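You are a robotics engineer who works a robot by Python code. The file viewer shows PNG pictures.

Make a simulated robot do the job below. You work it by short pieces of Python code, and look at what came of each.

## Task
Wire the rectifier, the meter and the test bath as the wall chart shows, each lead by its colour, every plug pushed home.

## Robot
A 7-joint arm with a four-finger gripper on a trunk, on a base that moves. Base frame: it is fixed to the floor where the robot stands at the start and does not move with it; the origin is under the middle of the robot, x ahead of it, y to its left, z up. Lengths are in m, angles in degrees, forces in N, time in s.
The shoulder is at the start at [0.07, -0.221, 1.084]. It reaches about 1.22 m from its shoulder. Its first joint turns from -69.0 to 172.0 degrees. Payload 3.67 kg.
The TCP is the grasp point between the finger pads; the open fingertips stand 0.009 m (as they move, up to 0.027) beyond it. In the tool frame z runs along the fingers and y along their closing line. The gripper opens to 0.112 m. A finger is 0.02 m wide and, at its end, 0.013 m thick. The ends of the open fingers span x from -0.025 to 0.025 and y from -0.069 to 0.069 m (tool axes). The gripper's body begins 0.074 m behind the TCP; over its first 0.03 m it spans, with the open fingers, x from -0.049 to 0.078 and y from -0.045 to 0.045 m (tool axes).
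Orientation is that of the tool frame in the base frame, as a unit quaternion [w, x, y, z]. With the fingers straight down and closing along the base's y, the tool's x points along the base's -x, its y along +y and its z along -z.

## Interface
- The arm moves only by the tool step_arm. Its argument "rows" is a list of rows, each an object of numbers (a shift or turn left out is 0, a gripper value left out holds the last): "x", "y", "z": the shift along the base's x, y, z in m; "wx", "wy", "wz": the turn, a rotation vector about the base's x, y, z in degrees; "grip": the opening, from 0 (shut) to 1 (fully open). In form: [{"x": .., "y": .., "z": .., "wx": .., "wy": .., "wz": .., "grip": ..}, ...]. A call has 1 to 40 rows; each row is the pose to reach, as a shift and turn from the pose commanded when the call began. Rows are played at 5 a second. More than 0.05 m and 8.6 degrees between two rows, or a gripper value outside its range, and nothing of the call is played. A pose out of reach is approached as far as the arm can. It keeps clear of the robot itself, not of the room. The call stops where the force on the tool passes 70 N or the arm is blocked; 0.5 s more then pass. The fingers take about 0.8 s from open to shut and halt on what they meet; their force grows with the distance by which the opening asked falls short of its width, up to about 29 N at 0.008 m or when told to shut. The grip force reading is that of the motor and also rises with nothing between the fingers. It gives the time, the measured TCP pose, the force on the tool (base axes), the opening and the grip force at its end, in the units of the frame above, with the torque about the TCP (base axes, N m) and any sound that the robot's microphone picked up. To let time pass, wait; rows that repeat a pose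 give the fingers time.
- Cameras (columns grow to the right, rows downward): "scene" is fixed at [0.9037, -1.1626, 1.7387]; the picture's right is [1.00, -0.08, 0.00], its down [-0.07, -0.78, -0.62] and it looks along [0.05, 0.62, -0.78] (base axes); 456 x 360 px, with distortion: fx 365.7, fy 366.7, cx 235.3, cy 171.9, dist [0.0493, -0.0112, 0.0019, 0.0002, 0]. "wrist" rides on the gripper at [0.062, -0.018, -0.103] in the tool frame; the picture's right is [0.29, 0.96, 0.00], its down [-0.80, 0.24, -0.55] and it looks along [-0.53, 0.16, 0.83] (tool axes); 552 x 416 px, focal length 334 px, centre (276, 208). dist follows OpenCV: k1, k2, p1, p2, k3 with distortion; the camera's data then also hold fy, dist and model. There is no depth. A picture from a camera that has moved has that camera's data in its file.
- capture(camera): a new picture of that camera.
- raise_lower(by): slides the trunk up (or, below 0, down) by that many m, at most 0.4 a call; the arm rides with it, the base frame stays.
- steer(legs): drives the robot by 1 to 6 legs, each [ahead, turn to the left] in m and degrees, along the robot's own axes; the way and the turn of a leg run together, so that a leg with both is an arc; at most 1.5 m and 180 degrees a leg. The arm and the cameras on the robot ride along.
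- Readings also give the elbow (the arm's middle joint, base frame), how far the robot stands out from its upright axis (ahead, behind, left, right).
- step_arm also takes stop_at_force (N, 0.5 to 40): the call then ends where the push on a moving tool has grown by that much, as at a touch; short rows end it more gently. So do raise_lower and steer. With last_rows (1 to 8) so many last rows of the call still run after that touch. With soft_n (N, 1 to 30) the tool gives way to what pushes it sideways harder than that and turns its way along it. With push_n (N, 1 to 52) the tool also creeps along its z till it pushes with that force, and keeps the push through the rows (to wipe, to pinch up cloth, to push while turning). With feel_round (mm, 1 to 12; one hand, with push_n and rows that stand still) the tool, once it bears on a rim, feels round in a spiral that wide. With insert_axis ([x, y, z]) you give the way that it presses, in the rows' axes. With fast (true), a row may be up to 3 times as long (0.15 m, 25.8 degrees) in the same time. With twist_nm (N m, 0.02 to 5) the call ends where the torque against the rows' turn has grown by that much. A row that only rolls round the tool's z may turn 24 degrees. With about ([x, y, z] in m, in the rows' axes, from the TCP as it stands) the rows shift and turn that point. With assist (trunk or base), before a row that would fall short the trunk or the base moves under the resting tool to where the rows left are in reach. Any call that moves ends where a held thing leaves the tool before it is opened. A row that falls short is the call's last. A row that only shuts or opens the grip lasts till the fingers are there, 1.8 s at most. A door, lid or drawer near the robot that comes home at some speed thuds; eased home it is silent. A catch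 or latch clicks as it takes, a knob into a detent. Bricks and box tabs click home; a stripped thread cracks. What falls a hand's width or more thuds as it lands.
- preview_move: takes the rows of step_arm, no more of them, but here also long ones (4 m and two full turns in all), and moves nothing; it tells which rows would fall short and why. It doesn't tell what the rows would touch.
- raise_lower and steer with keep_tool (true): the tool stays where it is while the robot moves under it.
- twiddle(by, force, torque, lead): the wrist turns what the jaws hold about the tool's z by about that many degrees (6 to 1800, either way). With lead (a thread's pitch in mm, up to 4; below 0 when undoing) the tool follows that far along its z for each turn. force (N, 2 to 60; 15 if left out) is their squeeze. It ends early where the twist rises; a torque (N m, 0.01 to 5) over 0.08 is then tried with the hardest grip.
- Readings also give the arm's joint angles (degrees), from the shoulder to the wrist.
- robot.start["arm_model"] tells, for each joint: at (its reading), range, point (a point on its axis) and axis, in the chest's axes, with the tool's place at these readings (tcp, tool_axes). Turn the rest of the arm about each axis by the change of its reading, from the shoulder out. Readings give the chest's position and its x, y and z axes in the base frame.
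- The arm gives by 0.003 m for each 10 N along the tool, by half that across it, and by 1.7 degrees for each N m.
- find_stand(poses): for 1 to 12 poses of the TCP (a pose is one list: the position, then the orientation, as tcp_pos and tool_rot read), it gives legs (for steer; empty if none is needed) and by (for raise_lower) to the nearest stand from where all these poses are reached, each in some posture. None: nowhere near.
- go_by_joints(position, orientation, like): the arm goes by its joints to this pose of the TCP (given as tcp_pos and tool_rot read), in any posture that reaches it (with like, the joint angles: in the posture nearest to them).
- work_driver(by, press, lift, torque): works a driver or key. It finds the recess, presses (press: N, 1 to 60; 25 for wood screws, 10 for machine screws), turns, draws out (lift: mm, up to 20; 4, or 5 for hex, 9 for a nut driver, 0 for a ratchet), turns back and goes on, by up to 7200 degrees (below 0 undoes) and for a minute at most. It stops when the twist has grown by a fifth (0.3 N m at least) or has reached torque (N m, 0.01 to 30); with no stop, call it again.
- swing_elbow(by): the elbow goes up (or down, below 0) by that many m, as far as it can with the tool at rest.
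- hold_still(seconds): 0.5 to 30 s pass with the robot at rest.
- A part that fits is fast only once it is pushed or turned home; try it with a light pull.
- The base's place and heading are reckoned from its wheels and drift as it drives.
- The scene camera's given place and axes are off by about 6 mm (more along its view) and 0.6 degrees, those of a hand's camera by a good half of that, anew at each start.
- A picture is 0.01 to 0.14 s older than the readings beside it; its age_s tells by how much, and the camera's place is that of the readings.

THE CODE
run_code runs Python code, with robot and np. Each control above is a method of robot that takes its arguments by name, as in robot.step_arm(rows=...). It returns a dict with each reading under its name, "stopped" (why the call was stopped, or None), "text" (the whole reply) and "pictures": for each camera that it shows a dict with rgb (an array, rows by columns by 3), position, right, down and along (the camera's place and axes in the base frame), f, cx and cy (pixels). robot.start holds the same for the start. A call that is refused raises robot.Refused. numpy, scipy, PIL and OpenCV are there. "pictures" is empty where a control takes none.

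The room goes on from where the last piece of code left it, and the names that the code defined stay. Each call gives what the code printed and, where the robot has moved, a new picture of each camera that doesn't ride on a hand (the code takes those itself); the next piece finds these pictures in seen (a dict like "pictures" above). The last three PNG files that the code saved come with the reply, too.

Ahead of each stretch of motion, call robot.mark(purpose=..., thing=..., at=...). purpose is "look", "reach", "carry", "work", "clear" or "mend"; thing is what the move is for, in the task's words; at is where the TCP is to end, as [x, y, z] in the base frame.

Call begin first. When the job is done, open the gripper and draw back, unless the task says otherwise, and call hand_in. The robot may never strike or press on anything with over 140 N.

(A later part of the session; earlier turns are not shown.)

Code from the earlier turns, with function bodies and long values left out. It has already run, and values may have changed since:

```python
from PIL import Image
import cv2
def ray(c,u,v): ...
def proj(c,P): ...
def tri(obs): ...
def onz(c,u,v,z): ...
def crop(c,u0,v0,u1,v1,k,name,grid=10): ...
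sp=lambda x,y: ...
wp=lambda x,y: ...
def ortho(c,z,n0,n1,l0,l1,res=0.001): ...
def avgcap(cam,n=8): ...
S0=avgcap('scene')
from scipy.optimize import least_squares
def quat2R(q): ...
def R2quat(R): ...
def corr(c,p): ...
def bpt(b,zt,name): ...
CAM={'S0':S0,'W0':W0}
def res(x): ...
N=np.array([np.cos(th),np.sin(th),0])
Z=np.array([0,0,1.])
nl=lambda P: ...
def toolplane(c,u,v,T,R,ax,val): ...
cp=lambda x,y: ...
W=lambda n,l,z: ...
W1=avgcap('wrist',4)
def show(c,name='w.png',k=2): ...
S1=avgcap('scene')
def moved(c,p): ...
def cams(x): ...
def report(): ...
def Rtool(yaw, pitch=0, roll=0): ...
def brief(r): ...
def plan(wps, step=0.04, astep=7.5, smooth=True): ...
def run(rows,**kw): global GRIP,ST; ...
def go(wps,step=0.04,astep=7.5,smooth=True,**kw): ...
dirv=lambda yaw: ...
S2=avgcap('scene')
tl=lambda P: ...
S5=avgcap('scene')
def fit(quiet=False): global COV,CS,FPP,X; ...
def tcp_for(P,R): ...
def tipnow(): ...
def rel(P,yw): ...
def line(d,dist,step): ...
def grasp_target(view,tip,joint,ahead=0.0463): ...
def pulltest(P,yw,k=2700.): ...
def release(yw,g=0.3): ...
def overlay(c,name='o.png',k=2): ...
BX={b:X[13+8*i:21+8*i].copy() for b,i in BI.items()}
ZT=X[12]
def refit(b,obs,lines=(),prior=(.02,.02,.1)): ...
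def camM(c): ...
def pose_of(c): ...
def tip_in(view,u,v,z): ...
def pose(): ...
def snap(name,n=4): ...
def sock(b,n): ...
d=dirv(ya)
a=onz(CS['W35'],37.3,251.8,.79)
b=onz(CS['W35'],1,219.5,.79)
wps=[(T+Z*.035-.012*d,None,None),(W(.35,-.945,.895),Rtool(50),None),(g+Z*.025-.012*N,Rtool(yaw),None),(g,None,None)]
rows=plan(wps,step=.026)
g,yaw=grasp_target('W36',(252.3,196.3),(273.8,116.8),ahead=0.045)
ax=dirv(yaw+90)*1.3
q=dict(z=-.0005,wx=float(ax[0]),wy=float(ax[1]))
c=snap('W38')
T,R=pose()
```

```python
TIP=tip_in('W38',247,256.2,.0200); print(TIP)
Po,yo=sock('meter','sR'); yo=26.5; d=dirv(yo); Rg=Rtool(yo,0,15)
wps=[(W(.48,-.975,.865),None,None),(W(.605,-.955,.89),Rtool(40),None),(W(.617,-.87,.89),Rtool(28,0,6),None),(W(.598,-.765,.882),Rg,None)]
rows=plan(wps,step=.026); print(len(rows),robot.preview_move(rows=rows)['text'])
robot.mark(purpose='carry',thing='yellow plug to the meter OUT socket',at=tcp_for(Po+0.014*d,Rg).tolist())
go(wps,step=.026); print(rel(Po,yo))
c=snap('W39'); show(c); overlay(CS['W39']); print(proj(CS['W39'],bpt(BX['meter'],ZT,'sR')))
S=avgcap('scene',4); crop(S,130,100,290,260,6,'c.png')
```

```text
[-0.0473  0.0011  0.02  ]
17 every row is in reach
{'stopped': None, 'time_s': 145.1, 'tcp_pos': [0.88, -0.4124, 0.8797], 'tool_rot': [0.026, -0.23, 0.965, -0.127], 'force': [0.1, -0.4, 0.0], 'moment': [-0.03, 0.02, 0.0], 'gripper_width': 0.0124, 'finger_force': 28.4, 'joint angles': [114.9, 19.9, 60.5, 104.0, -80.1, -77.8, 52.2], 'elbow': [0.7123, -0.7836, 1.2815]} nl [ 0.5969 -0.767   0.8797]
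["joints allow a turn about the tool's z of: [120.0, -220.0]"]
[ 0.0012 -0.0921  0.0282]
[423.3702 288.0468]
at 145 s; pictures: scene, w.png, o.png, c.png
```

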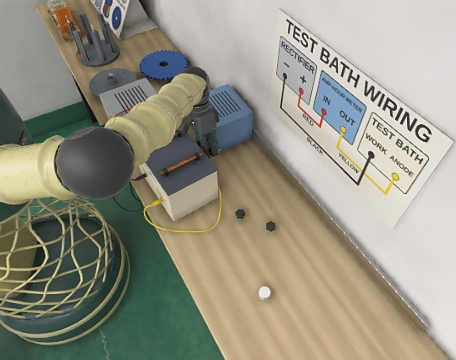

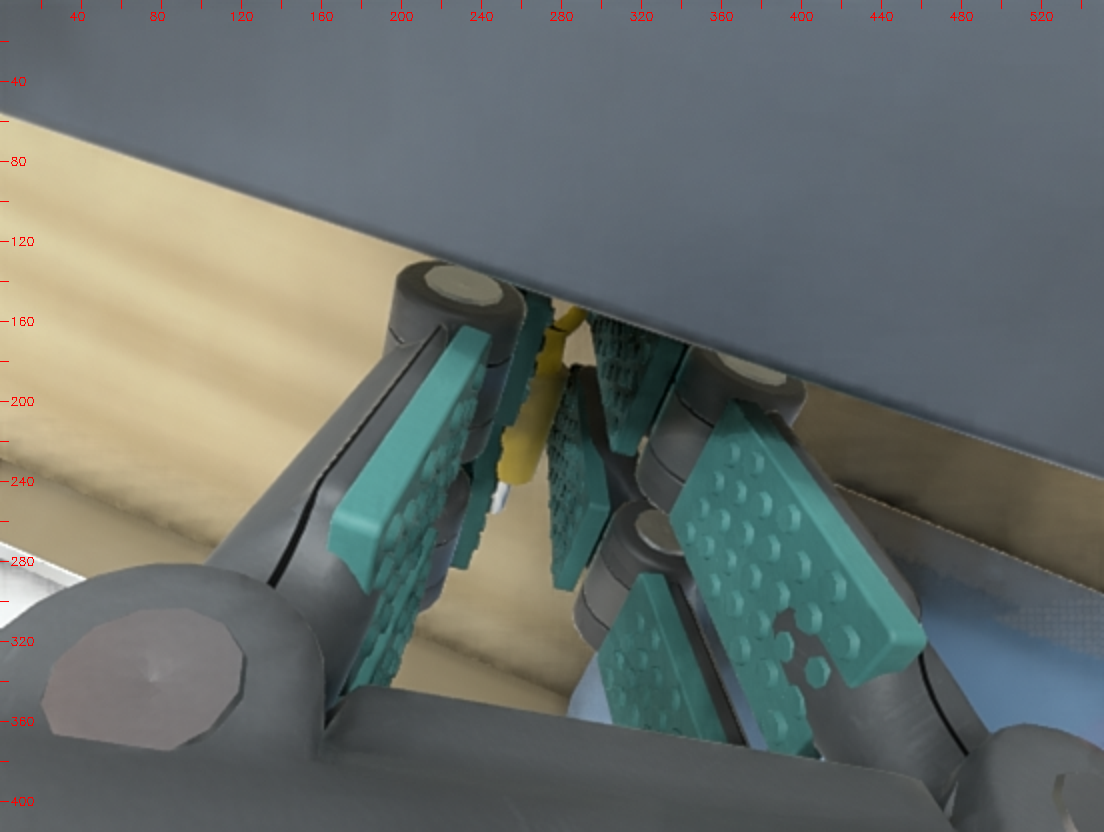

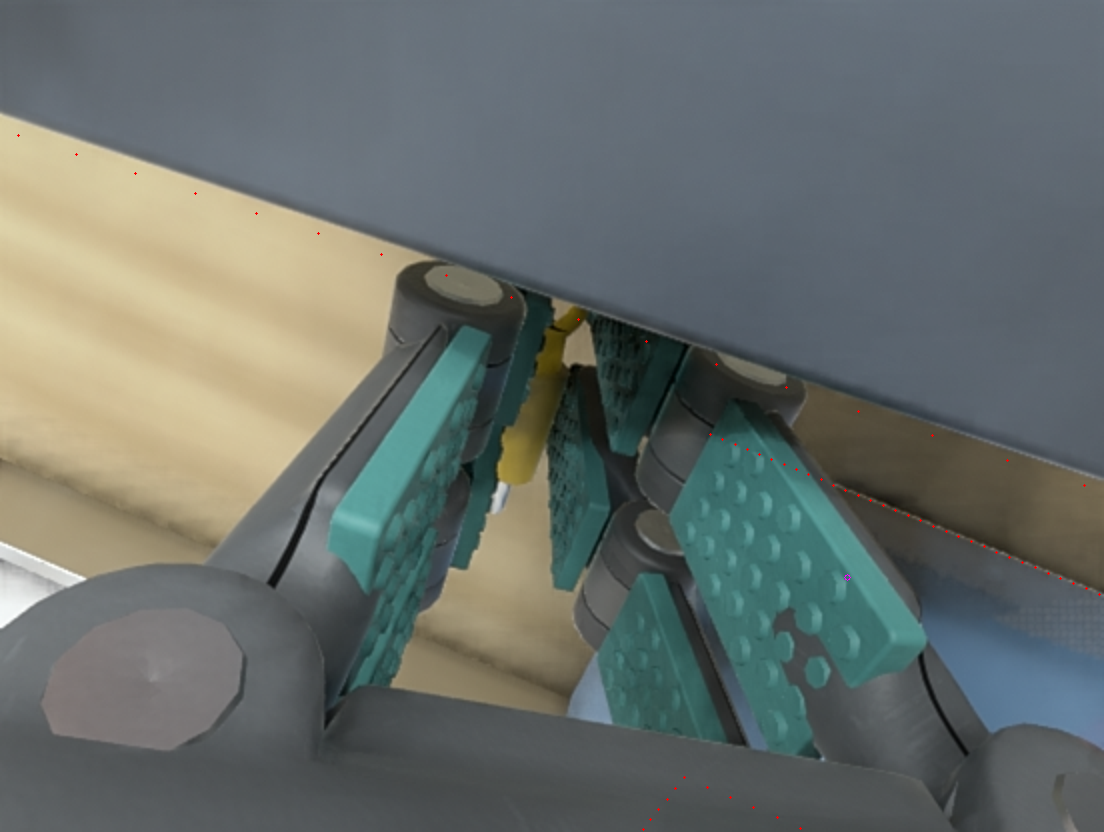

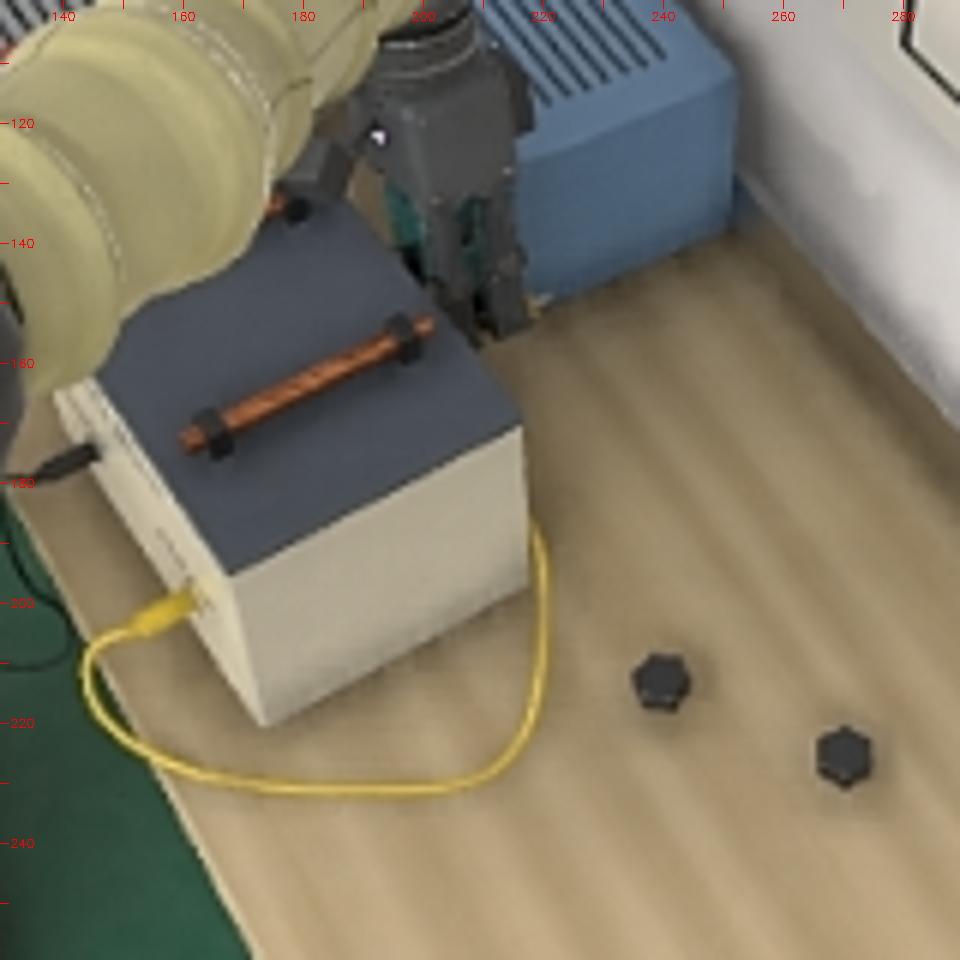

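```python
Po[2]=0.8312
tg=tcp_for(Po-0.0055*d,Rg); print(nl(tg))
go([(W(.5915,-.745,.879),Rg,None),(W(.591,-.69,.872),None,None),(tg+Z*.008,None,None),(tg,None,None)],step=.008,stop_at_force=4); print(rel(Po,yo))
c=snap('W40'); show(c); crop(c,200,200,300,300,9,'a.png'); print(proj(CS['W40'],Po))
```

```text
[ 0.5908 -0.6745  0.8508]
{'stopped': None, 'time_s': 149.8, 'tcp_pos': [0.8335, -0.3313, 0.8525], 'tool_rot': [0.031, -0.224, 0.966, -0.128], 'force': [0.6, -0.3, 0.1], 'moment': [0.01, -0.01, 0.04], 'gripper_width': 0.0124, 'finger_force': 28.4, 'joint angles': [113.2, 11.7, 61.6, 104.3, -79.9, -76.3, 61.4], 'elbow': [0.7287, -0.7079, 1.2718]} nl [ 0.5922 -0.6736  0.8525]
["joints allow a turn about the tool's z of: [130.0, -230.0]"]
[-0.0041  0.0006  0.0018]
[245.1171 259.5518]
at 150 s; pictures: scene, w.png, a.png
```

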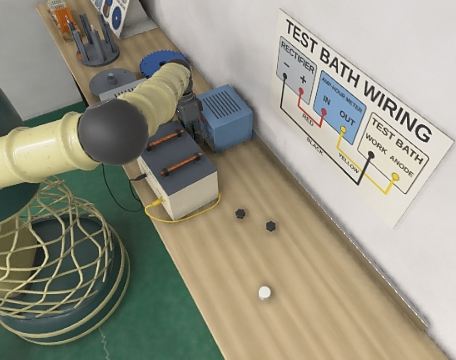

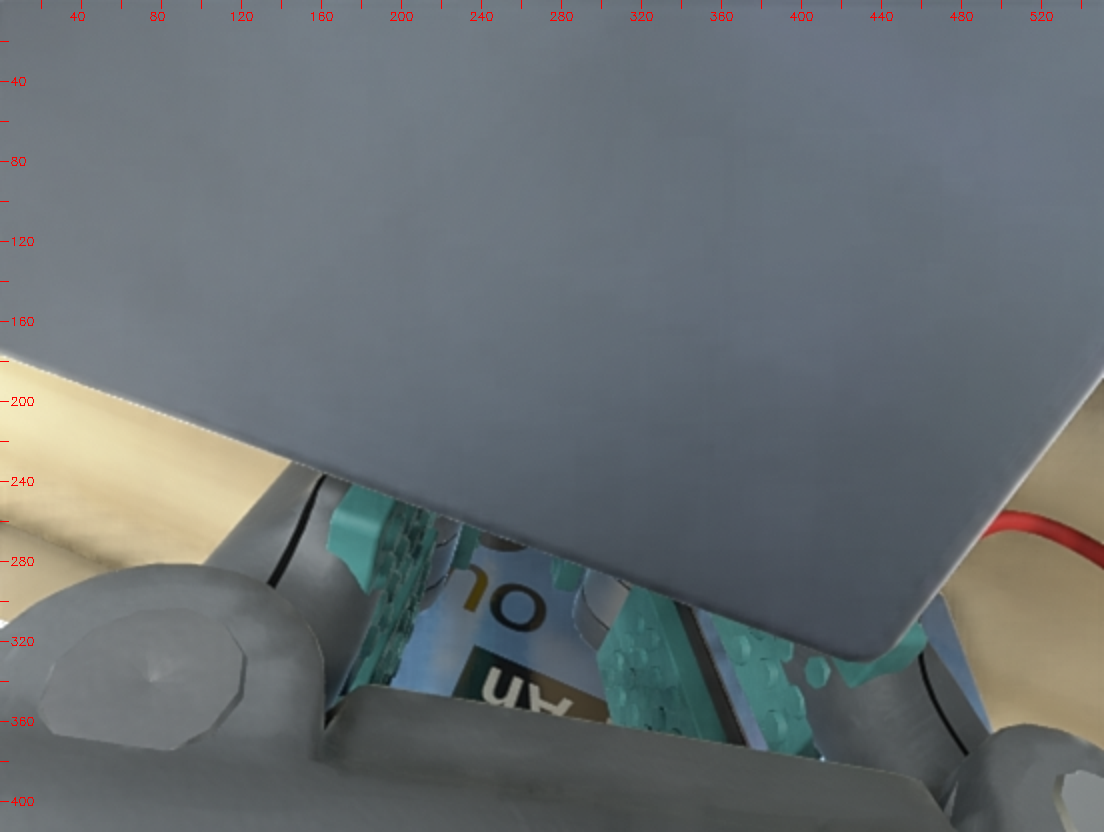

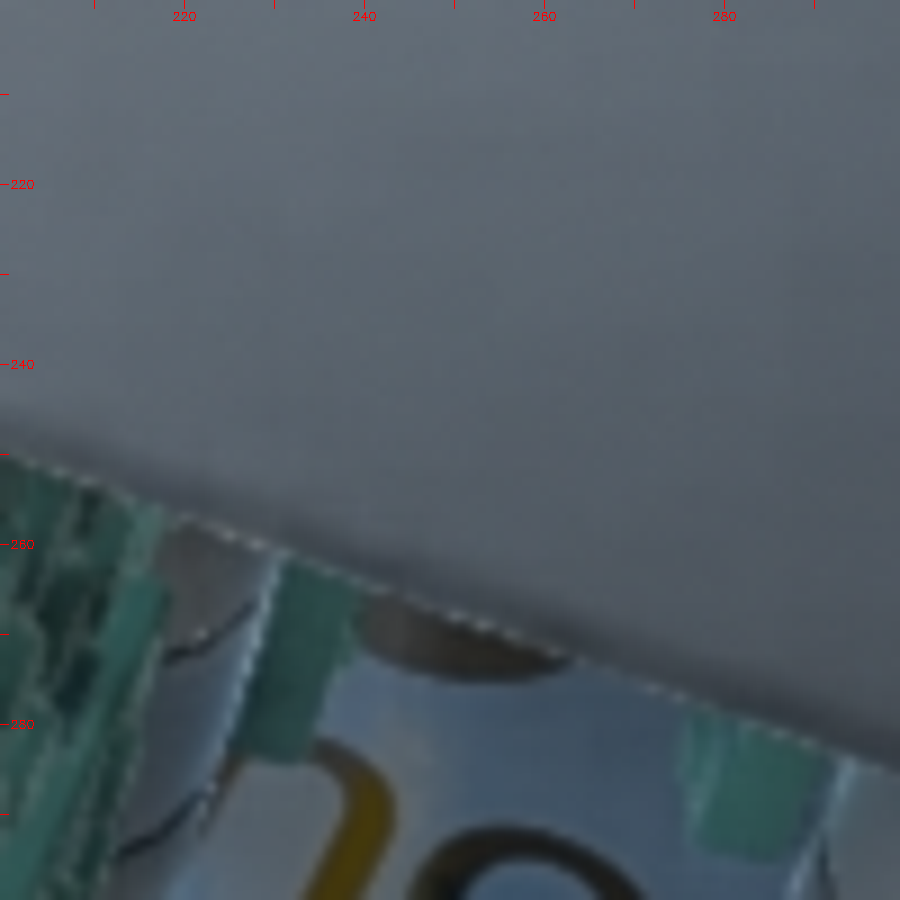

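```python
def onface(c,u,v,P,dd):
    o,r=ray(c,u,v); return o+r*((P-o)@dd)/(r@dd)
offs=[]
for v,s_,o_ in [('W25',(68,170.5),(70.5,208.3)),('W20',(63,211.3),(63,253)),('W22',(62.3,195.5),(62.5,236.5))]:
    A=onz(CS[v],*s_,.8312); B=onface(CS[v],*o_,A,d); offs.append(B-A); print(nl(A),nl(B-A))
Bn=onface(CS['W40'],258.8,303.3,Po,d); Pn=Bn-np.mean(offs,0); print(nl(Pn),nl(Po))
A=onz(CS['W25'],68,170.5,.8312); rad=np.linalg.norm(onface(CS['W25'],94.5,173,A,d)-A); print(rad)
a=np.array(Image.fromarray(CAM['W40']['rgb']).crop((200,230,300,330)).resize((900,900),Image.BICUBIC))
for P,col in ((Po,(255,0,0)),(Pn,(0,255,0))):
    for t in np.linspace(0,6.28,60):
        u,v=(proj(CS['W40'],P+rad*(np.cos(t)*Z+np.sin(t)*dirv(yo+90)))-[200,230]+.5)*9; cv2.circle(a,(int(u),int(v)),2,col,-1)
Image.fromarray(a).save('a.png')
```

```text
[ 0.6428 -0.6782  0.8312] [0.0001 0.0123 0.0235]
[ 0.6406 -0.6797  0.8312] [0.0001 0.0116 0.0233]
[ 0.6396 -0.6773  0.8312] [0.0001 0.0117 0.0233]
[ 0.6437 -0.6768  0.8301] [ 0.6436 -0.6791  0.8312]
0.00992597083836911
at 150 s; pictures: a.png
```

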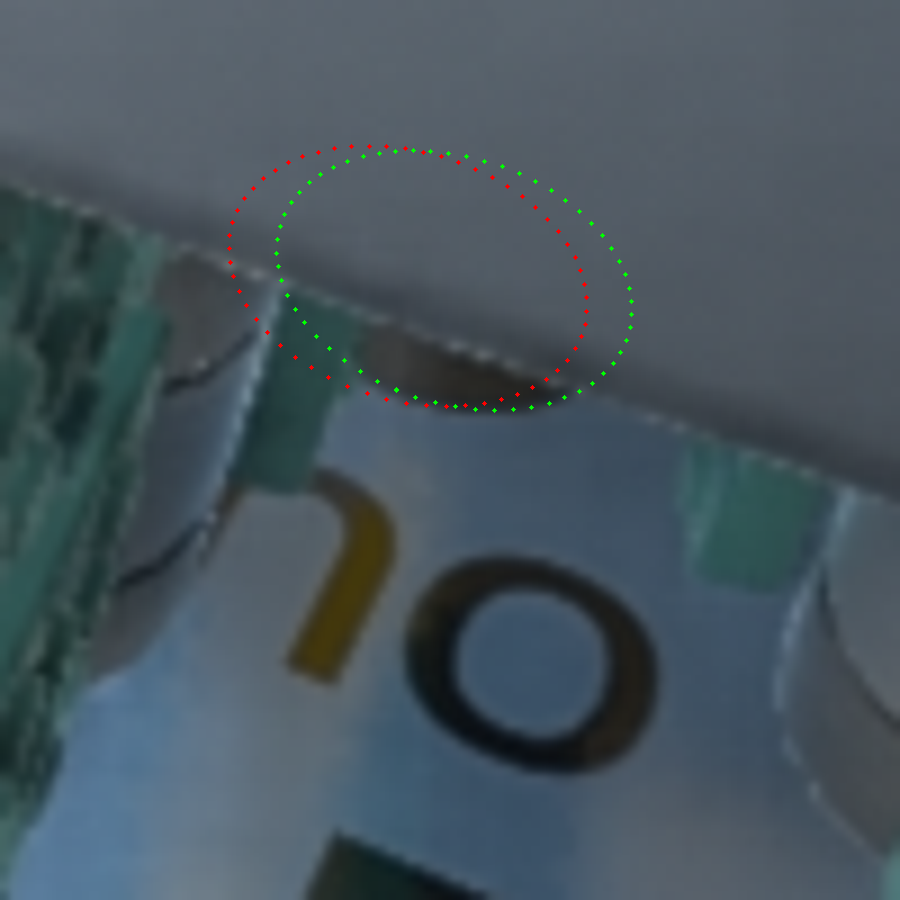

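```python
Po=onz(CS['W40'],*proj(CS['W40'],Pn),.8310); e=rel(Po,yo); print(nl(Po),e)
robot.mark(purpose='work',thing='yellow plug into the meter OUT socket',at=tcp_for(Po+0.014*d,Rg).tolist())
sh=-e[1]*dirv(yo+90)-Z*0.0014
rows=[dict(zip('xyz',map(float,sh+d*s))) for s in (0,.001,.003,.005,.007,.009)]
run(rows,stop_at_force=6); print(rel(Po,yo))
c=snap('W41'); crop(c,200,200,300,300,9,'a.png')
```

```text
[ 0.6428 -0.6767  0.831 ] [-0.0033 -0.0018  0.002 ]
{'stopped': None, 'time_s': 151.4, 'tcp_pos': [0.8391, -0.3244, 0.8509], 'tool_rot': [0.03, -0.225, 0.965, -0.128], 'force': [-3.0, -1.6, 0.6], 'moment': [-0.07, 0.07, 0.0], 'gripper_width': 0.0124, 'finger_force': 29.0, 'joint angles': [112.7, 11.3, 62.0, 103.1, -79.8, -76.7, 60.6], 'elbow': [0.7317, -0.7035, 1.2658]} nl [ 0.6004 -0.67    0.8509]
["joints allow a turn about the tool's z of: [130.0, -230.0]"]
[0.0048 0.002  0.0003]
at 151 s; pictures: scene, a.png
```

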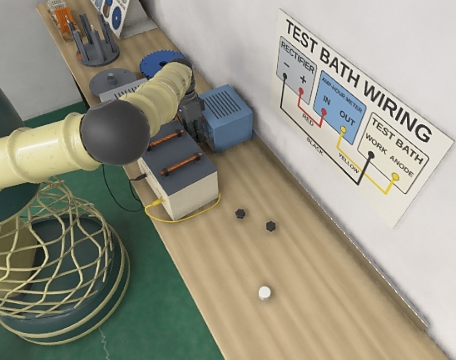

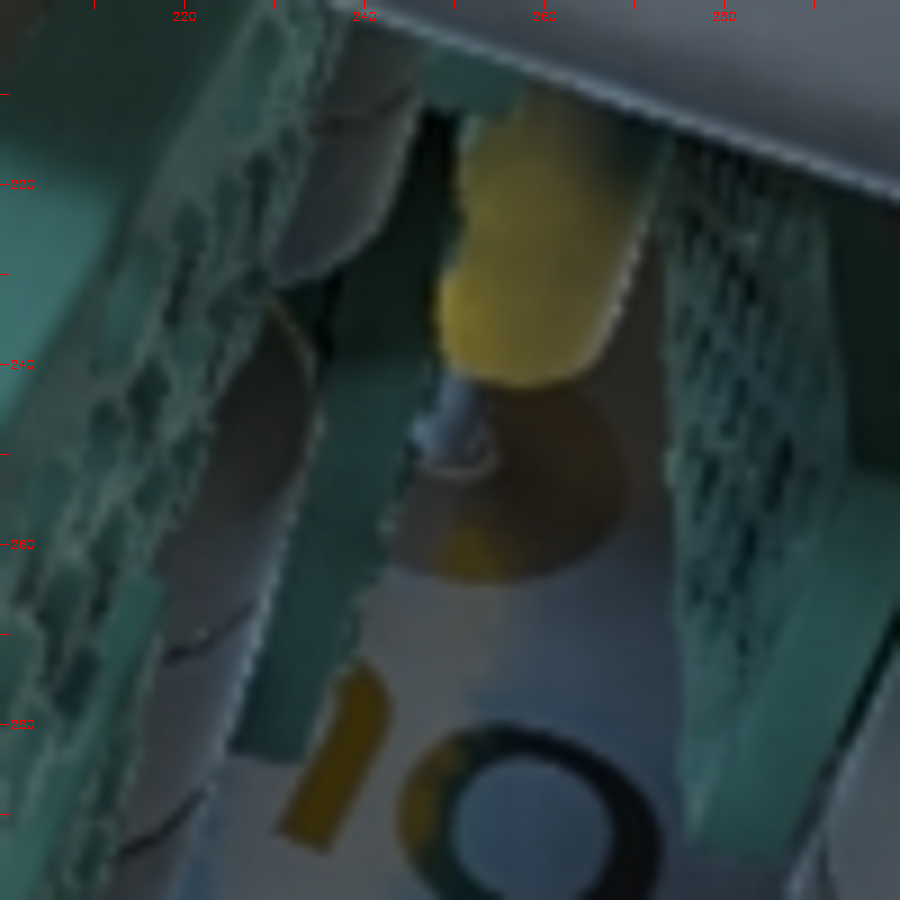

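```python
r=run([dict(x=0.0)]*8,push_n=19,insert_axis=d.tolist(),soft_n=5); print(rel(Po,yo))
if 'snap' in r['text']: pulltest(Po,yo,k=2900.)
c=snap('W42'); crop(c,200,200,300,300,9,'a.png'); show(c)
```

```text
{'stopped': None, 'time_s': 153.5, 'tcp_pos': [0.8483, -0.3213, 0.8507], 'tool_rot': [0.029, -0.222, 0.966, -0.131], 'force': [-7.8, -5.1, 0.9], 'moment': [-0.12, 0.13, -0.1], 'gripper_width': 0.0124, 'finger_force': 29.2, 'joint angles': [112.5, 10.6, 61.8, 101.2, -79.2, -76.9, 59.6], 'elbow': [0.7327, -0.696, 1.265]} nl [ 0.61   -0.6714  0.8507]
['mean force: [-6.49, -4.59, 1.16]', "joints allow a turn about the tool's z of: [130.0, -230.0]", 'heard: snap']
[0.0143 0.0002 0.    ]
{'stopped': None, 'time_s': 154.6, 'tcp_pos': [0.8482, -0.3215, 0.8503], 'tool_rot': [0.035, -0.222, 0.966, -0.129], 'force': [4.5, 0.8, 0.2], 'moment': [0.0, -0.12, -0.08], 'gripper_width': 0.0124, 'finger_force': 28.7, 'joint angles': [112.7, 10.7, 61.6, 101.8, -79.7, -76.4, 60.1], 'elbow': [0.7332, -0.6957, 1.2672]} nl [ 0.6098 -0.6715  0.8503]
['mean force: [5.16, 0.45, 0.37]', "joints allow a turn about the tool's z of: [130.0, -230.0]"]
[0.0144 0.0002 0.0002] pull 4.38416287769696
at 155 s; pictures: scene, a.png, w.png
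```

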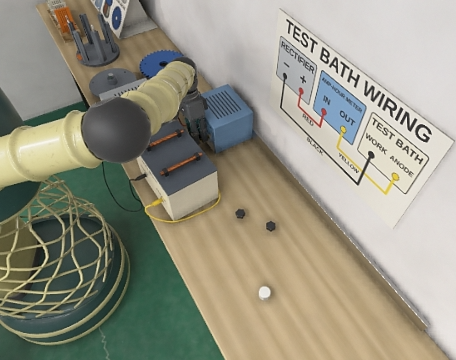

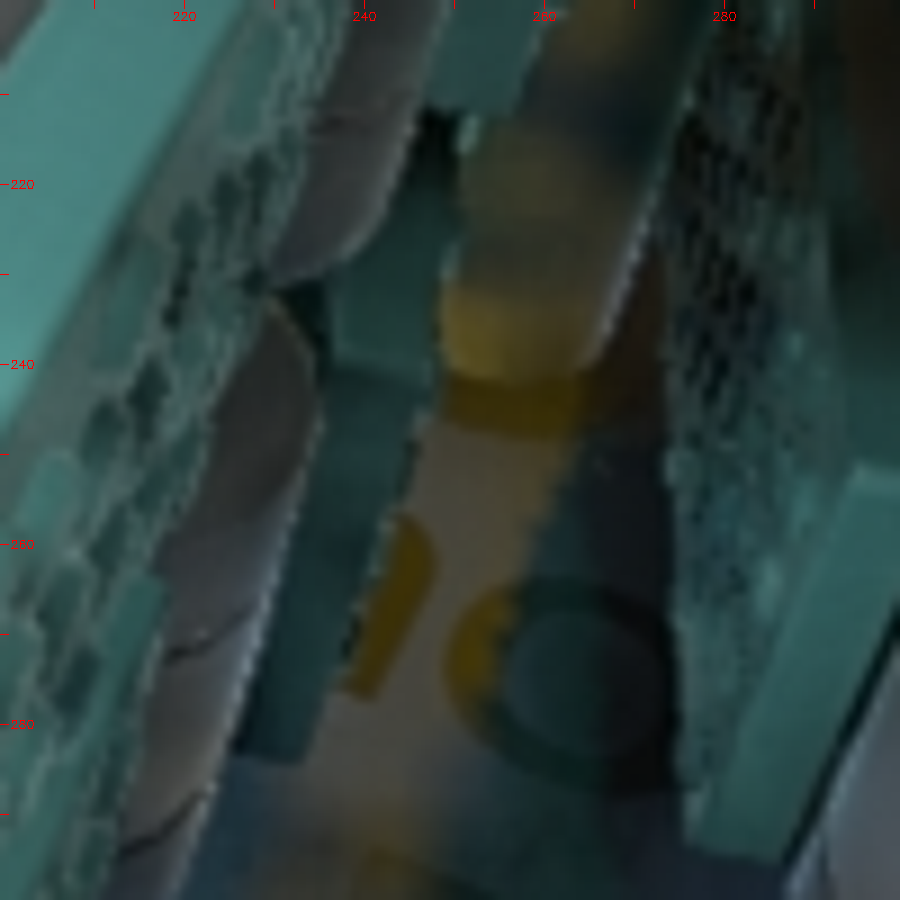

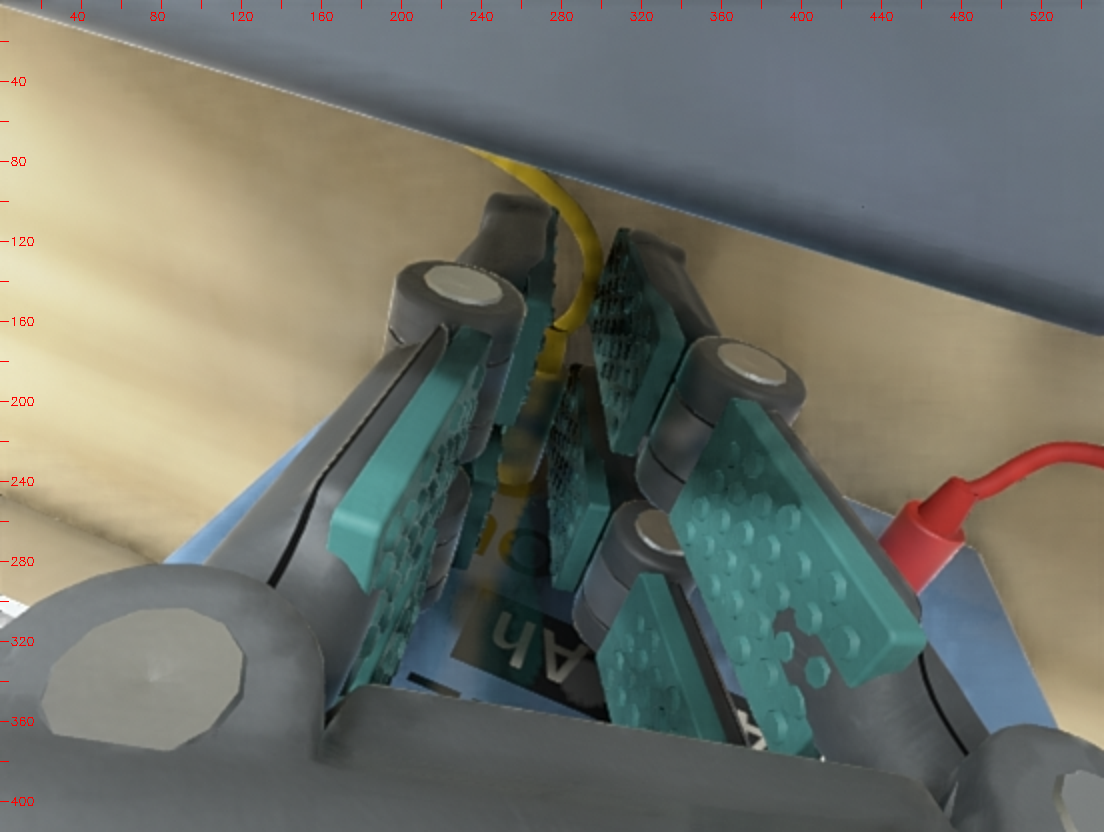

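```python
T,R=pose(); end=W(.38,-.635,1.16)
robot.mark(purpose='clear',thing='yellow plug in OUT',at=end.tolist())
run([dict(x=float(d[0]*.001),y=float(d[1]*.001),grip=0.21)]*2)
wps=[(T-R[:,2]*.05-.003*d,None,None),(W(.60,-.64,1.02),Rtool(27,0,6),None),(W(.53,-.638,1.10),Rtool(22),.6),(end,Rtool(15),1.0)]
rows=plan(wps,step=.03); print(len(rows),robot.preview_move(rows=rows)['text'])
go(wps,step=.03)
c=snap('W43',6); show(c)
SF=avgcap('scene',8); crop(SF,70,60,330,330,4,'c.png')
Image.fromarray(np.hstack([S0['rgb'],SF['rgb']])).resize((1824,720),Image.LANCZOS).save('b.png')
```

```text
{'stopped': None, 'time_s': 155.8, 'tcp_pos': [0.8475, -0.3216, 0.8504], 'tool_rot': [0.034, -0.222, 0.966, -0.128], 'force': [0.6, 1.0, 0.4], 'moment': [-0.02, -0.04, -0.03], 'gripper_width': 0.0234, 'finger_force': 0.0, 'joint angles': [112.7, 10.7, 61.6, 101.8, -79.7, -76.3, 60.1], 'elbow': [0.7332, -0.6957, 1.2672]} nl [ 0.6091 -0.6713  0.8504]
["joints allow a turn about the tool's z of: [130.0, -230.0]"]
17 every row is in reach
{'stopped': None, 'time_s': 159.7, 'tcp_pos': [0.6243, -0.3934, 1.1609], 'tool_rot': [0.001, -0.133, 0.991, 0.001], 'force': [1.1, 1.0, -0.2], 'moment': [-0.01, -0.01, -0.03], 'gripper_width': 0.1115, 'finger_force': 0.1, 'joint angles': [134.7, 30.8, 82.6, 122.6, -49.2, -84.2, 73.8], 'elbow': [0.5879, -0.8699, 1.4064]} nl [ 0.3777 -0.6339  1.1609]
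["joints allow a turn about the tool's z of: [130.0, -260.0]"]
at 160 s; pictures: scene, w.png, c.png, b.png
```

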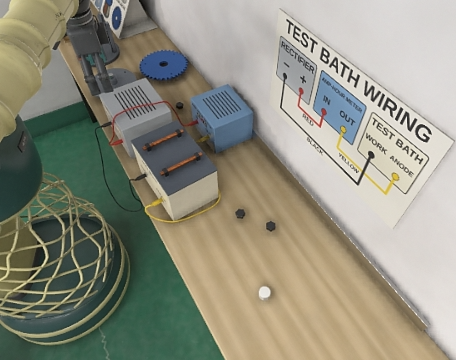

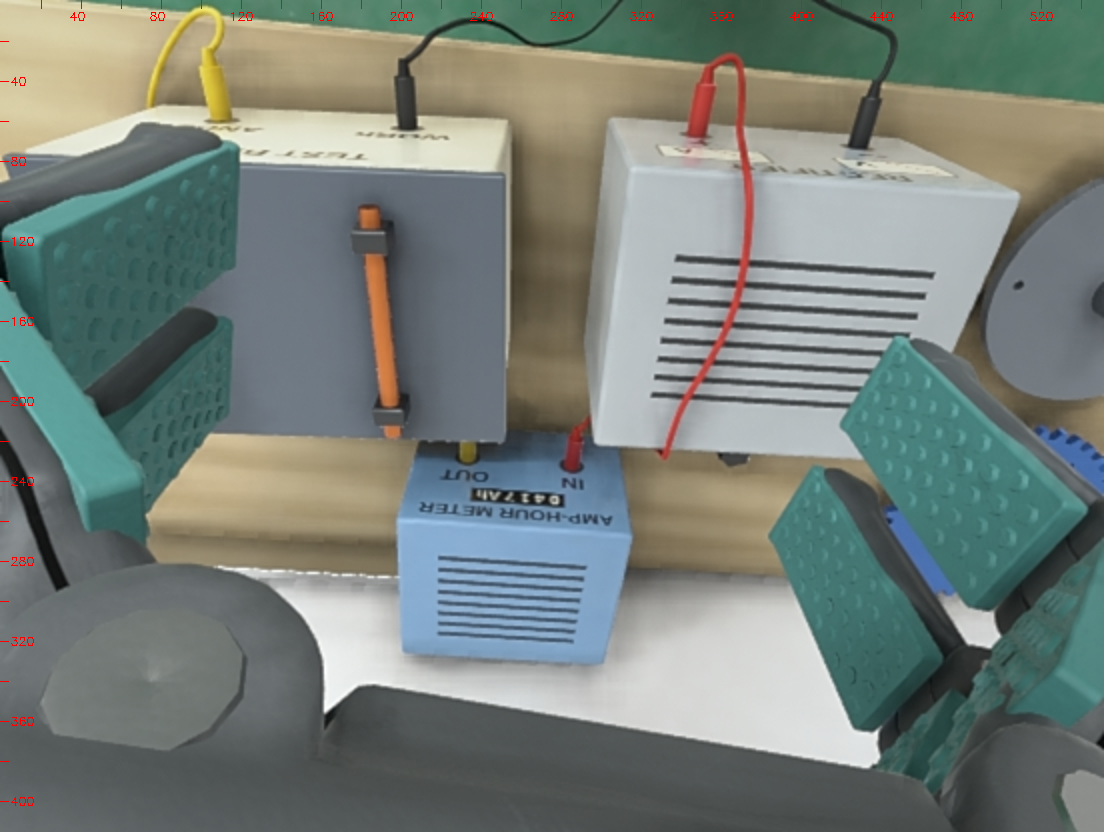

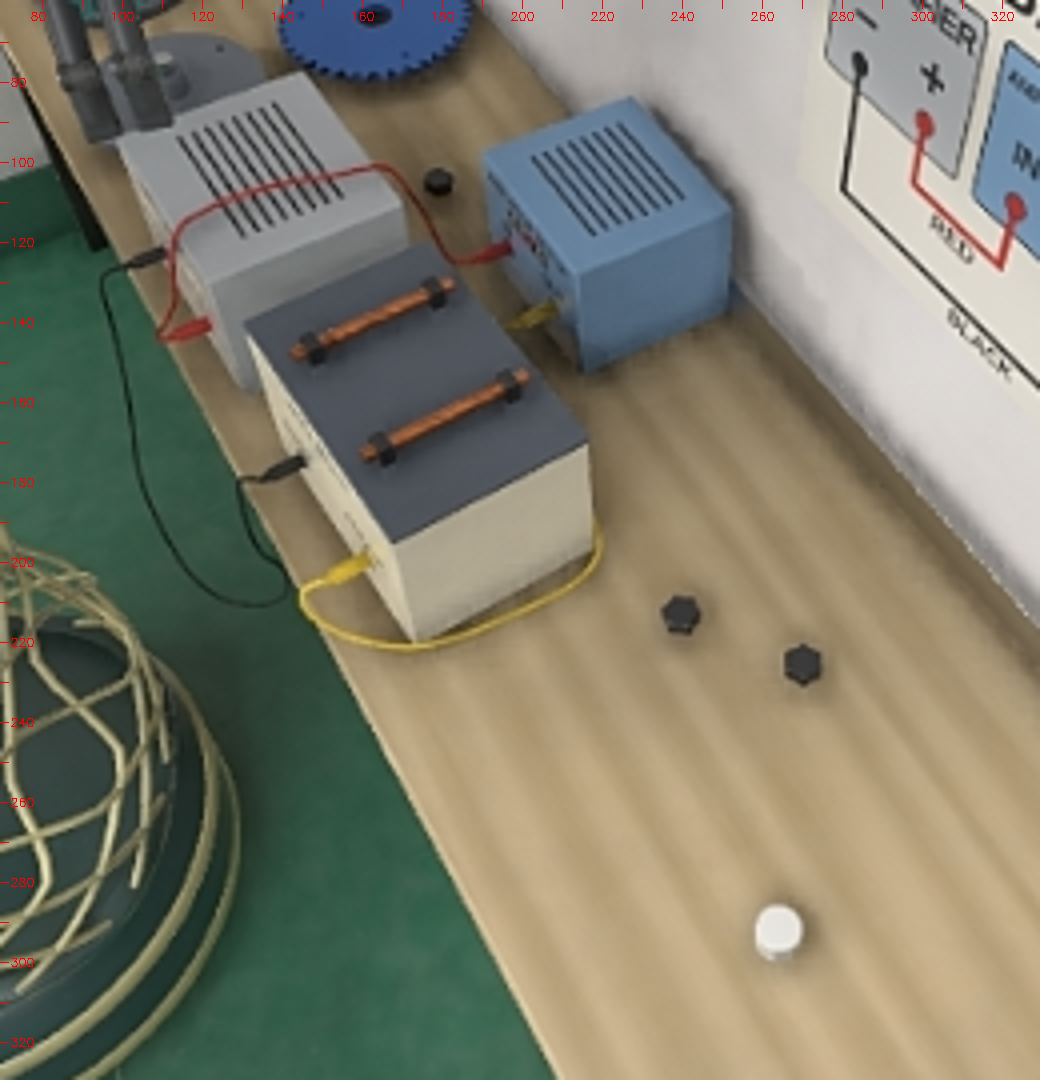

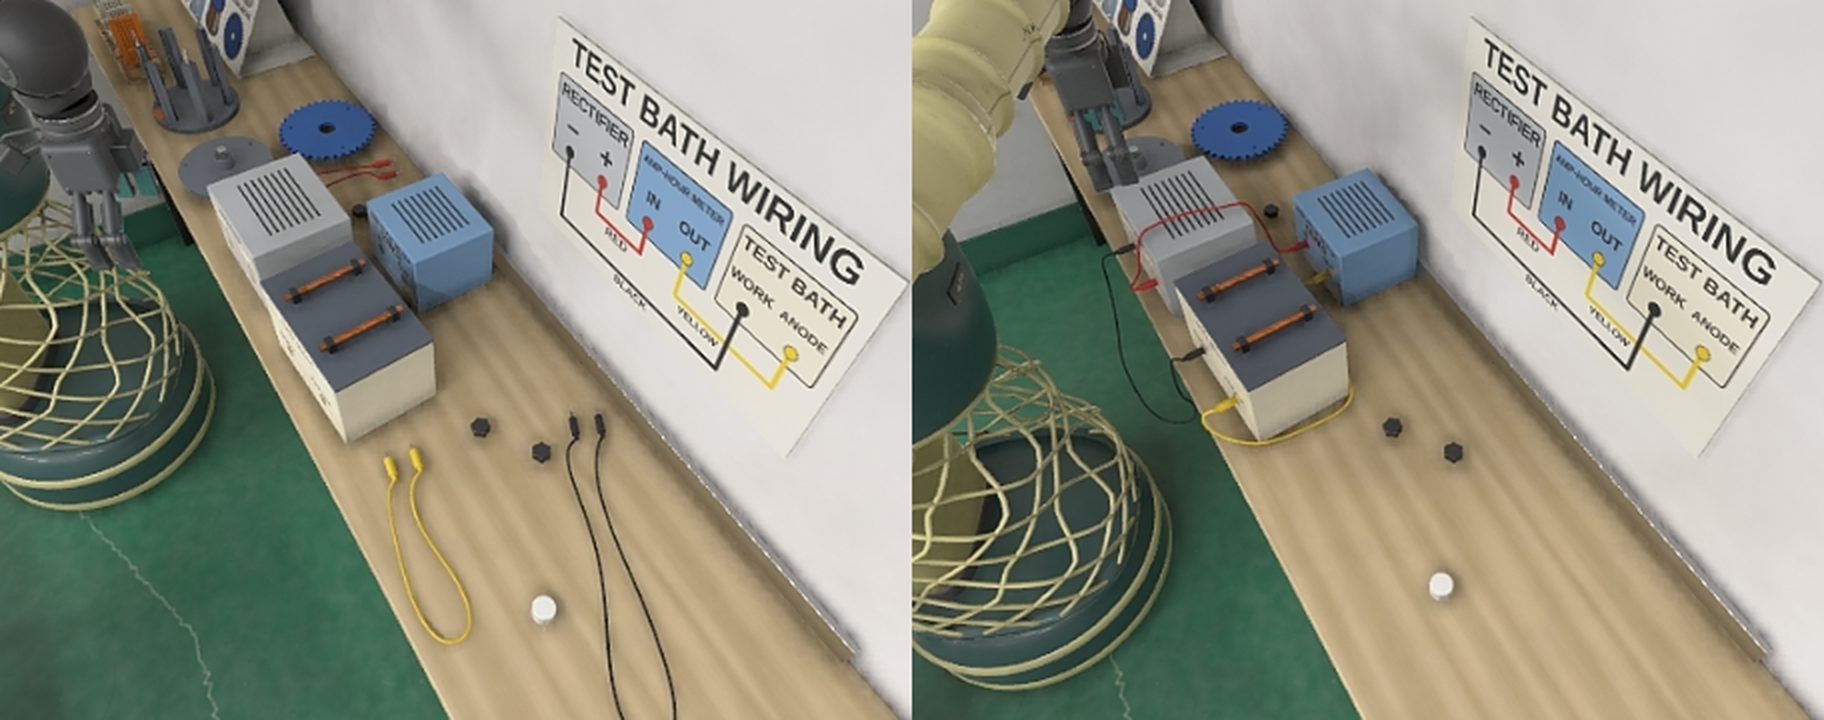

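```python
def capc(im,u,v):
    p=im[v-12:v+13,u-12:u+13].astype(float); m=p[...,2]>195; yy,xx=np.nonzero(m); return xx.mean()+u-12,yy.mean()+v-12,m.sum()
c0=capc(S0['rgb'],271,304); c1=capc(SF['rgb'],264,292); print(c0,c1,np.linalg.norm(onz(CS['S0'],*c0[:2],.8)-onz(CS['S0'],*c1[:2],.8)))
CS['SF']=CS['S0']
refit('meter',[('SF','tFL',189.8,97.3),('SF','tFR',214,128),('SF','tBR',252.8,111.5),('SF','tBL',227.3,83.5)])
refit('rect',[('SF','tFR',121.8,130.2),('SF','tBR',170.3,110.5),('SF','tBL',144.7,77.2)])
ims=[Image.fromarray(S0['rgb'][289:319,256:286]),Image.fromarray(SF['rgb'][277:307,249:279]),Image.fromarray(W1['rgb'][220:250,219:249])]
Image.fromarray(np.hstack([np.array(i.resize((420,420),Image.BICUBIC)) for i in ims])).save('a.png')
crop(CAM['W43'],80,10,460,100,4,'b.png',grid=0); crop(CAM['W43'],200,200,320,270,10,'c.png',grid=0)
```

```text
(np.float64(271.11304347826086), np.float64(303.8695652173913), np.int64(115)) (np.float64(263.9795918367347), np.float64(292.0), np.int64(98)) 0.03418841558893989
meter moved [0.0268 0.0003 0.    ] yaw 26.71126288335187 res [ 0.   0.2 -0.2  0.   0.1 -0.1  0.1 -0.1  0.1  0.1  0.1]
    ('tFL', [0.6469, -0.5515, 0.9063]) ('tFR', [0.6461, -0.7187, 0.9063]) ('tBL', [0.7963, -0.5523, 0.9063]) ('tBR', [0.7954, -0.7195, 0.9063]) ('sL', [0.6467, -0.5926, 0.8302]) ('sR', [0.6463, -0.6777, 0.8302])
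rect moved [-0.0157 -0.0001  0.    ] yaw 28.65678763195915 res [-0.2  0.1  0.2 -0.2  0.1  0.   0.  -0.   0.1]
    ('tFL', [0.3845, -0.3956, 0.9217]) ('tFR', [0.3903, -0.5939, 0.9217]) ('tBL', [0.5538, -0.3907, 0.9217]) ('tBR', [0.5595, -0.589, 0.9217]) ('sL', [0.3859, -0.4444, 0.8295]) ('sR', [0.3889, -0.5451, 0.8295])
at 160 s; pictures: a.png, b.png, c.png
```

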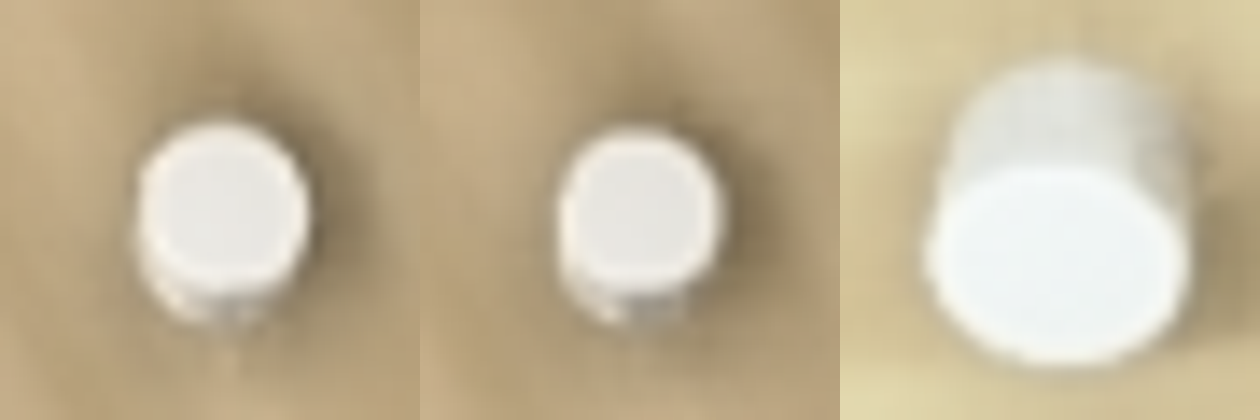

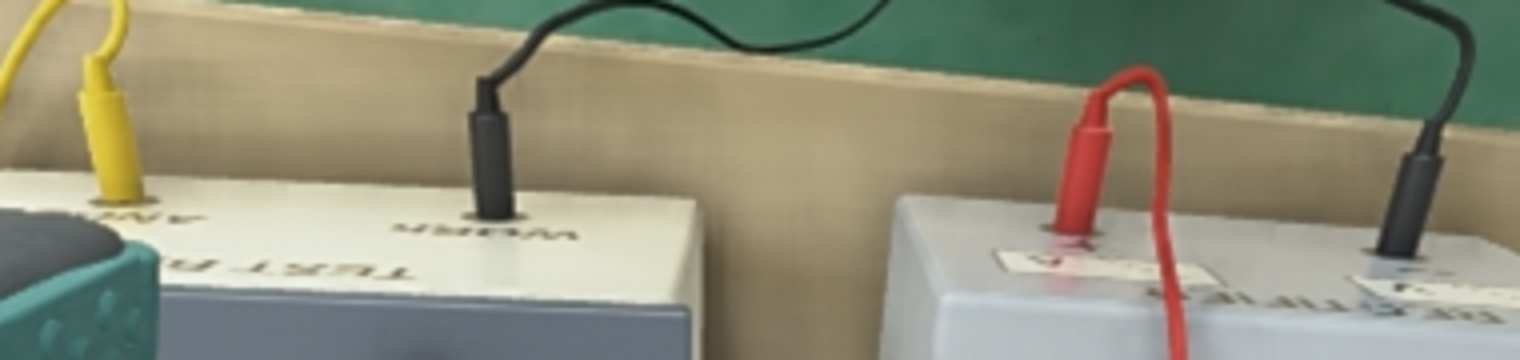

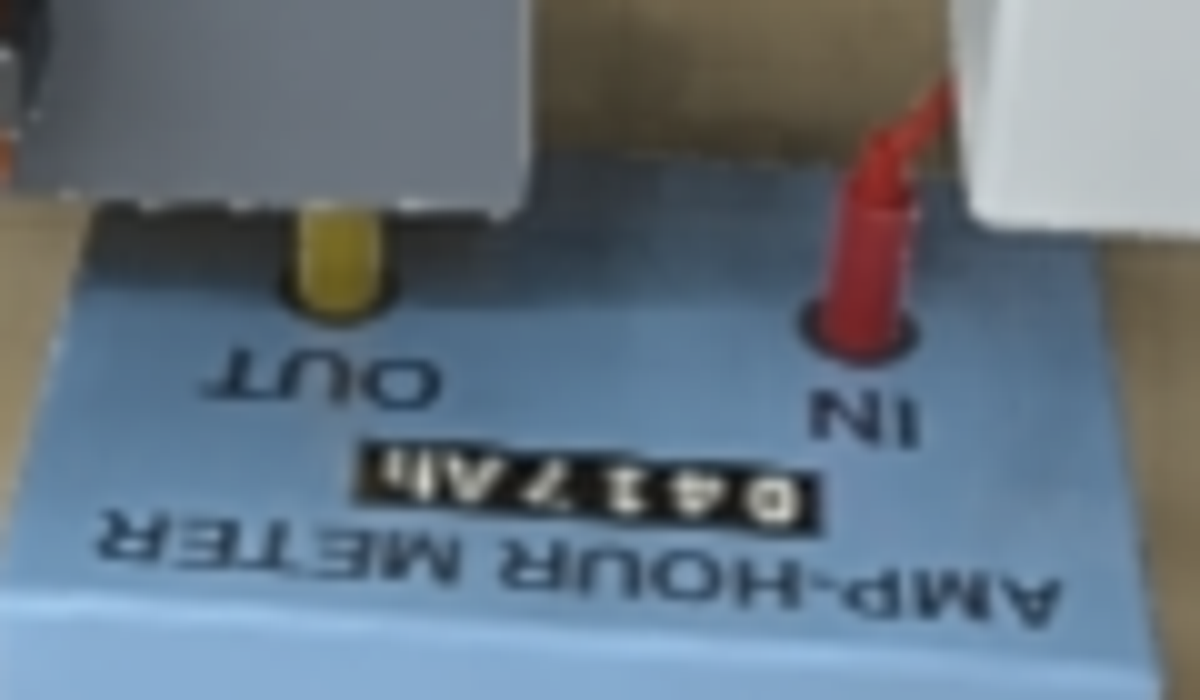

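```python
from scipy.ndimage import map_coordinates
def outline(im,u,v,ch=2):
    I=im[...,ch].astype(float); out=[]
    for t in np.radians(np.arange(0,360,10)):
        rr=np.arange(3,9.5,.05); p=map_coordinates(I,[v+rr*np.sin(t),u+rr*np.cos(t)],order=3); gr=-np.gradient(p); i=gr.argmax(); out.append((u+rr[i]*np.cos(t),v+rr[i]*np.sin(t)))
    return np.array(out)
def circ(c,uv,z):
    P=np.array([onz(c,*q,z)[:2] for q in uv]); s=least_squares(lambda p:np.linalg.norm(P-p[:2],axis=1)-p[2],np.r_[P.mean(0),.015]); return s.x,np.std(s.fun)
for nme,im,uv in [('S0',S0,(271.3,303.6)),('S1',S1,(271.3,303.6)),('S2',S2,(271.3,303.6)),('S5',S5,(264.3,291.6)),('SF',SF,(264.3,291.6))]:
    o=outline(im['rgb'],*uv); print(nme,circ(CS['S0'],o,.803))
print(S0['rgb'][295:315,262:281,2]); print(SF['rgb'][283:303,255:274,2])
crop(W1,219,220,249,250,30,'a.png',grid=5)
```

```text
S0 (array([ 1.0226, -0.8739,  0.0158]), np.float64(0.0013737506861337622))
S1 (array([ 1.0226, -0.8739,  0.0158]), np.float64(0.0013551458977402232))
S2 (array([ 1.0226, -0.8739,  0.0158]), np.float64(0.0013620916068886083))
S5 (array([ 1.008 , -0.8423,  0.016 ]), np.float64(0.0018733651715031618))
SF (array([ 1.0079, -0.8432,  0.0156]), np.float64(0.0014758528585935632))
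[[136 132 129 126 122 116 114 111 109 109 108 100 101 107 111 118 122 127
  131]
 [137 134 129 125 121 117 115 111 108 107 105  96  98  98 101 108 113 121
  127]
 [137 134 130 126 123 115 116 118 129 137 134 114  99  95  96 102 107 114
  123]
 [136 135 131 127 123 116 148 180 200 208 206 190 157 109  88  92  96 104
  117]
 [136 134 133 127 123 157 211 224 226 225 224 224 219 181 107  86  94  98
  108]
 [135 132 131 125 156 219 226 226 225 223 223 223 224 224 192  92  91  96
  100]
 [134 132 131 129 198 227 225 224 226 224 224 223 223 226 226 136  87  94
   97]
 [134 132 130 128 203 226 225 226 226 226 225 224 223 224 226 192  88  94
   97]
 [134 132 130 137 212 227 227 226 226 226 226 224 223 224 226 215  96  92
   94]
 [133 130 128 143 212 227 227 227 227 226 226 225 225 224 226 218 104  88
   92]
 [131 129 127 152 212 230 227 227 228 227 226 226 225 225 227 210  88  88
   93]
 [128 125 125 151 198 235 228 227 227 227 226 226 226 226 229 176  84  91
   96]
 [126 124 124 139 190 220 235 230 227 227 227 227 226 228 218 131  87  92
   97]
 [125 124 125 129 177 204 219 230 233 232 230 230 231 218 172 101  95 101
  103]
 [128 124 124 122 148 202 205 203 211 217 207 200 190 164 128  99 101 103
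  107]
 [127 123 122 122 125 159 204 188 178 168 156 157 144 126 108 104 106 110
  112]
 [126 125 124 121 123 128 158 177 172 154 143 153 137 116 105 106 112 115
  116]
 [129 127 125 123 124 129 127 131 137 141 134 130 115 119 113 110 114 117
  118]
 [127 126 124 122 122 127 127 128 127 132 130 121 118 120 114 113 117 118
  120]
 [124 126 124 124 123 124 126 128 127 133 137 124 122 122 119 119 120 122
  122]]
[[137 133 131 127 124 119 115 111 107 102 102 103 106 111 117 122 124 127
  128]
 [137 135 131 128 126 120 115 110 104 100 100 100  94 101 109 115 118 120
  124]
 [135 134 131 127 124 119 115 110 110 106 104  99  93 100 105 109 114 117
  123]
 [135 134 131 128 124 120 128 152 167 167 161 142 102  91  91  94 103 115
  122]
 [134 132 130 127 123 146 188 218 222 223 223 215 183 131  87  89  96 106
  113]
 [133 131 130 127 138 194 221 223 222 221 222 221 223 200 124  88  92  97
  103]
 [133 130 131 128 165 222 222 222 223 222 222 220 220 223 180 100  88  92
   95]
 [132 129 126 132 189 224 223 223 222 222 222 222 221 223 214 132  87  90
   95]
 [131 129 126 144 218 225 223 223 224 223 223 222 221 221 222 149  88  86
   92]
 [128 127 125 143 223 224 224 224 224 223 223 222 222 222 223 152  87  86
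   90]
 [126 125 122 140 222 226 225 225 225 224 223 222 222 223 222 146  84  84
   89]
 [123 122 120 138 216 225 226 225 225 225 224 222 222 224 210 122  84  88
   92]
 [124 124 122 136 205 220 229 226 226 226 224 224 226 225 183 102  84  88
   92]
 [122 121 120 129 184 199 223 232 231 230 230 228 222 183 132 100  92  94
   98]
 [121 120 120 122 156 183 189 206 209 206 203 190 166 120 103  94  93  97
  101]
 [121 120 120 119 129 163 182 185 166 148 144 136 135 111 101  99 101 104
  107]
 [122 120 119 120 122 126 154 186 163 135 135 132 129 108 105 106 108 110
  112]
 [122 122 120 120 120 117 120 129 134 129 126 120 116 114 109 111 114 116
  116]
 [123 123 122 121 120 121 124 123 121 126 121 114 113 111 108 112 115 117
  118]
 [123 124 124 122 122 123 126 126 124 128 125 120 118 116 114 117 118 121
  123]]
at 160 s; pictures: a.png
```

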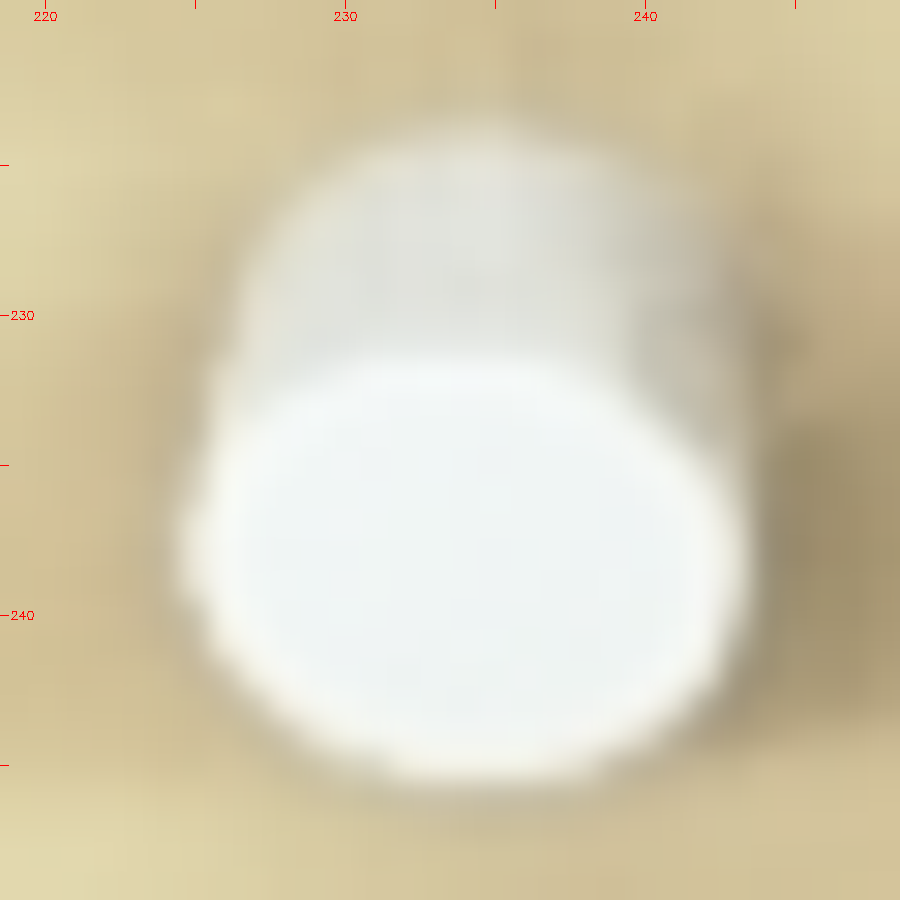

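Request:
hand_in()

```text
Handed in.
```

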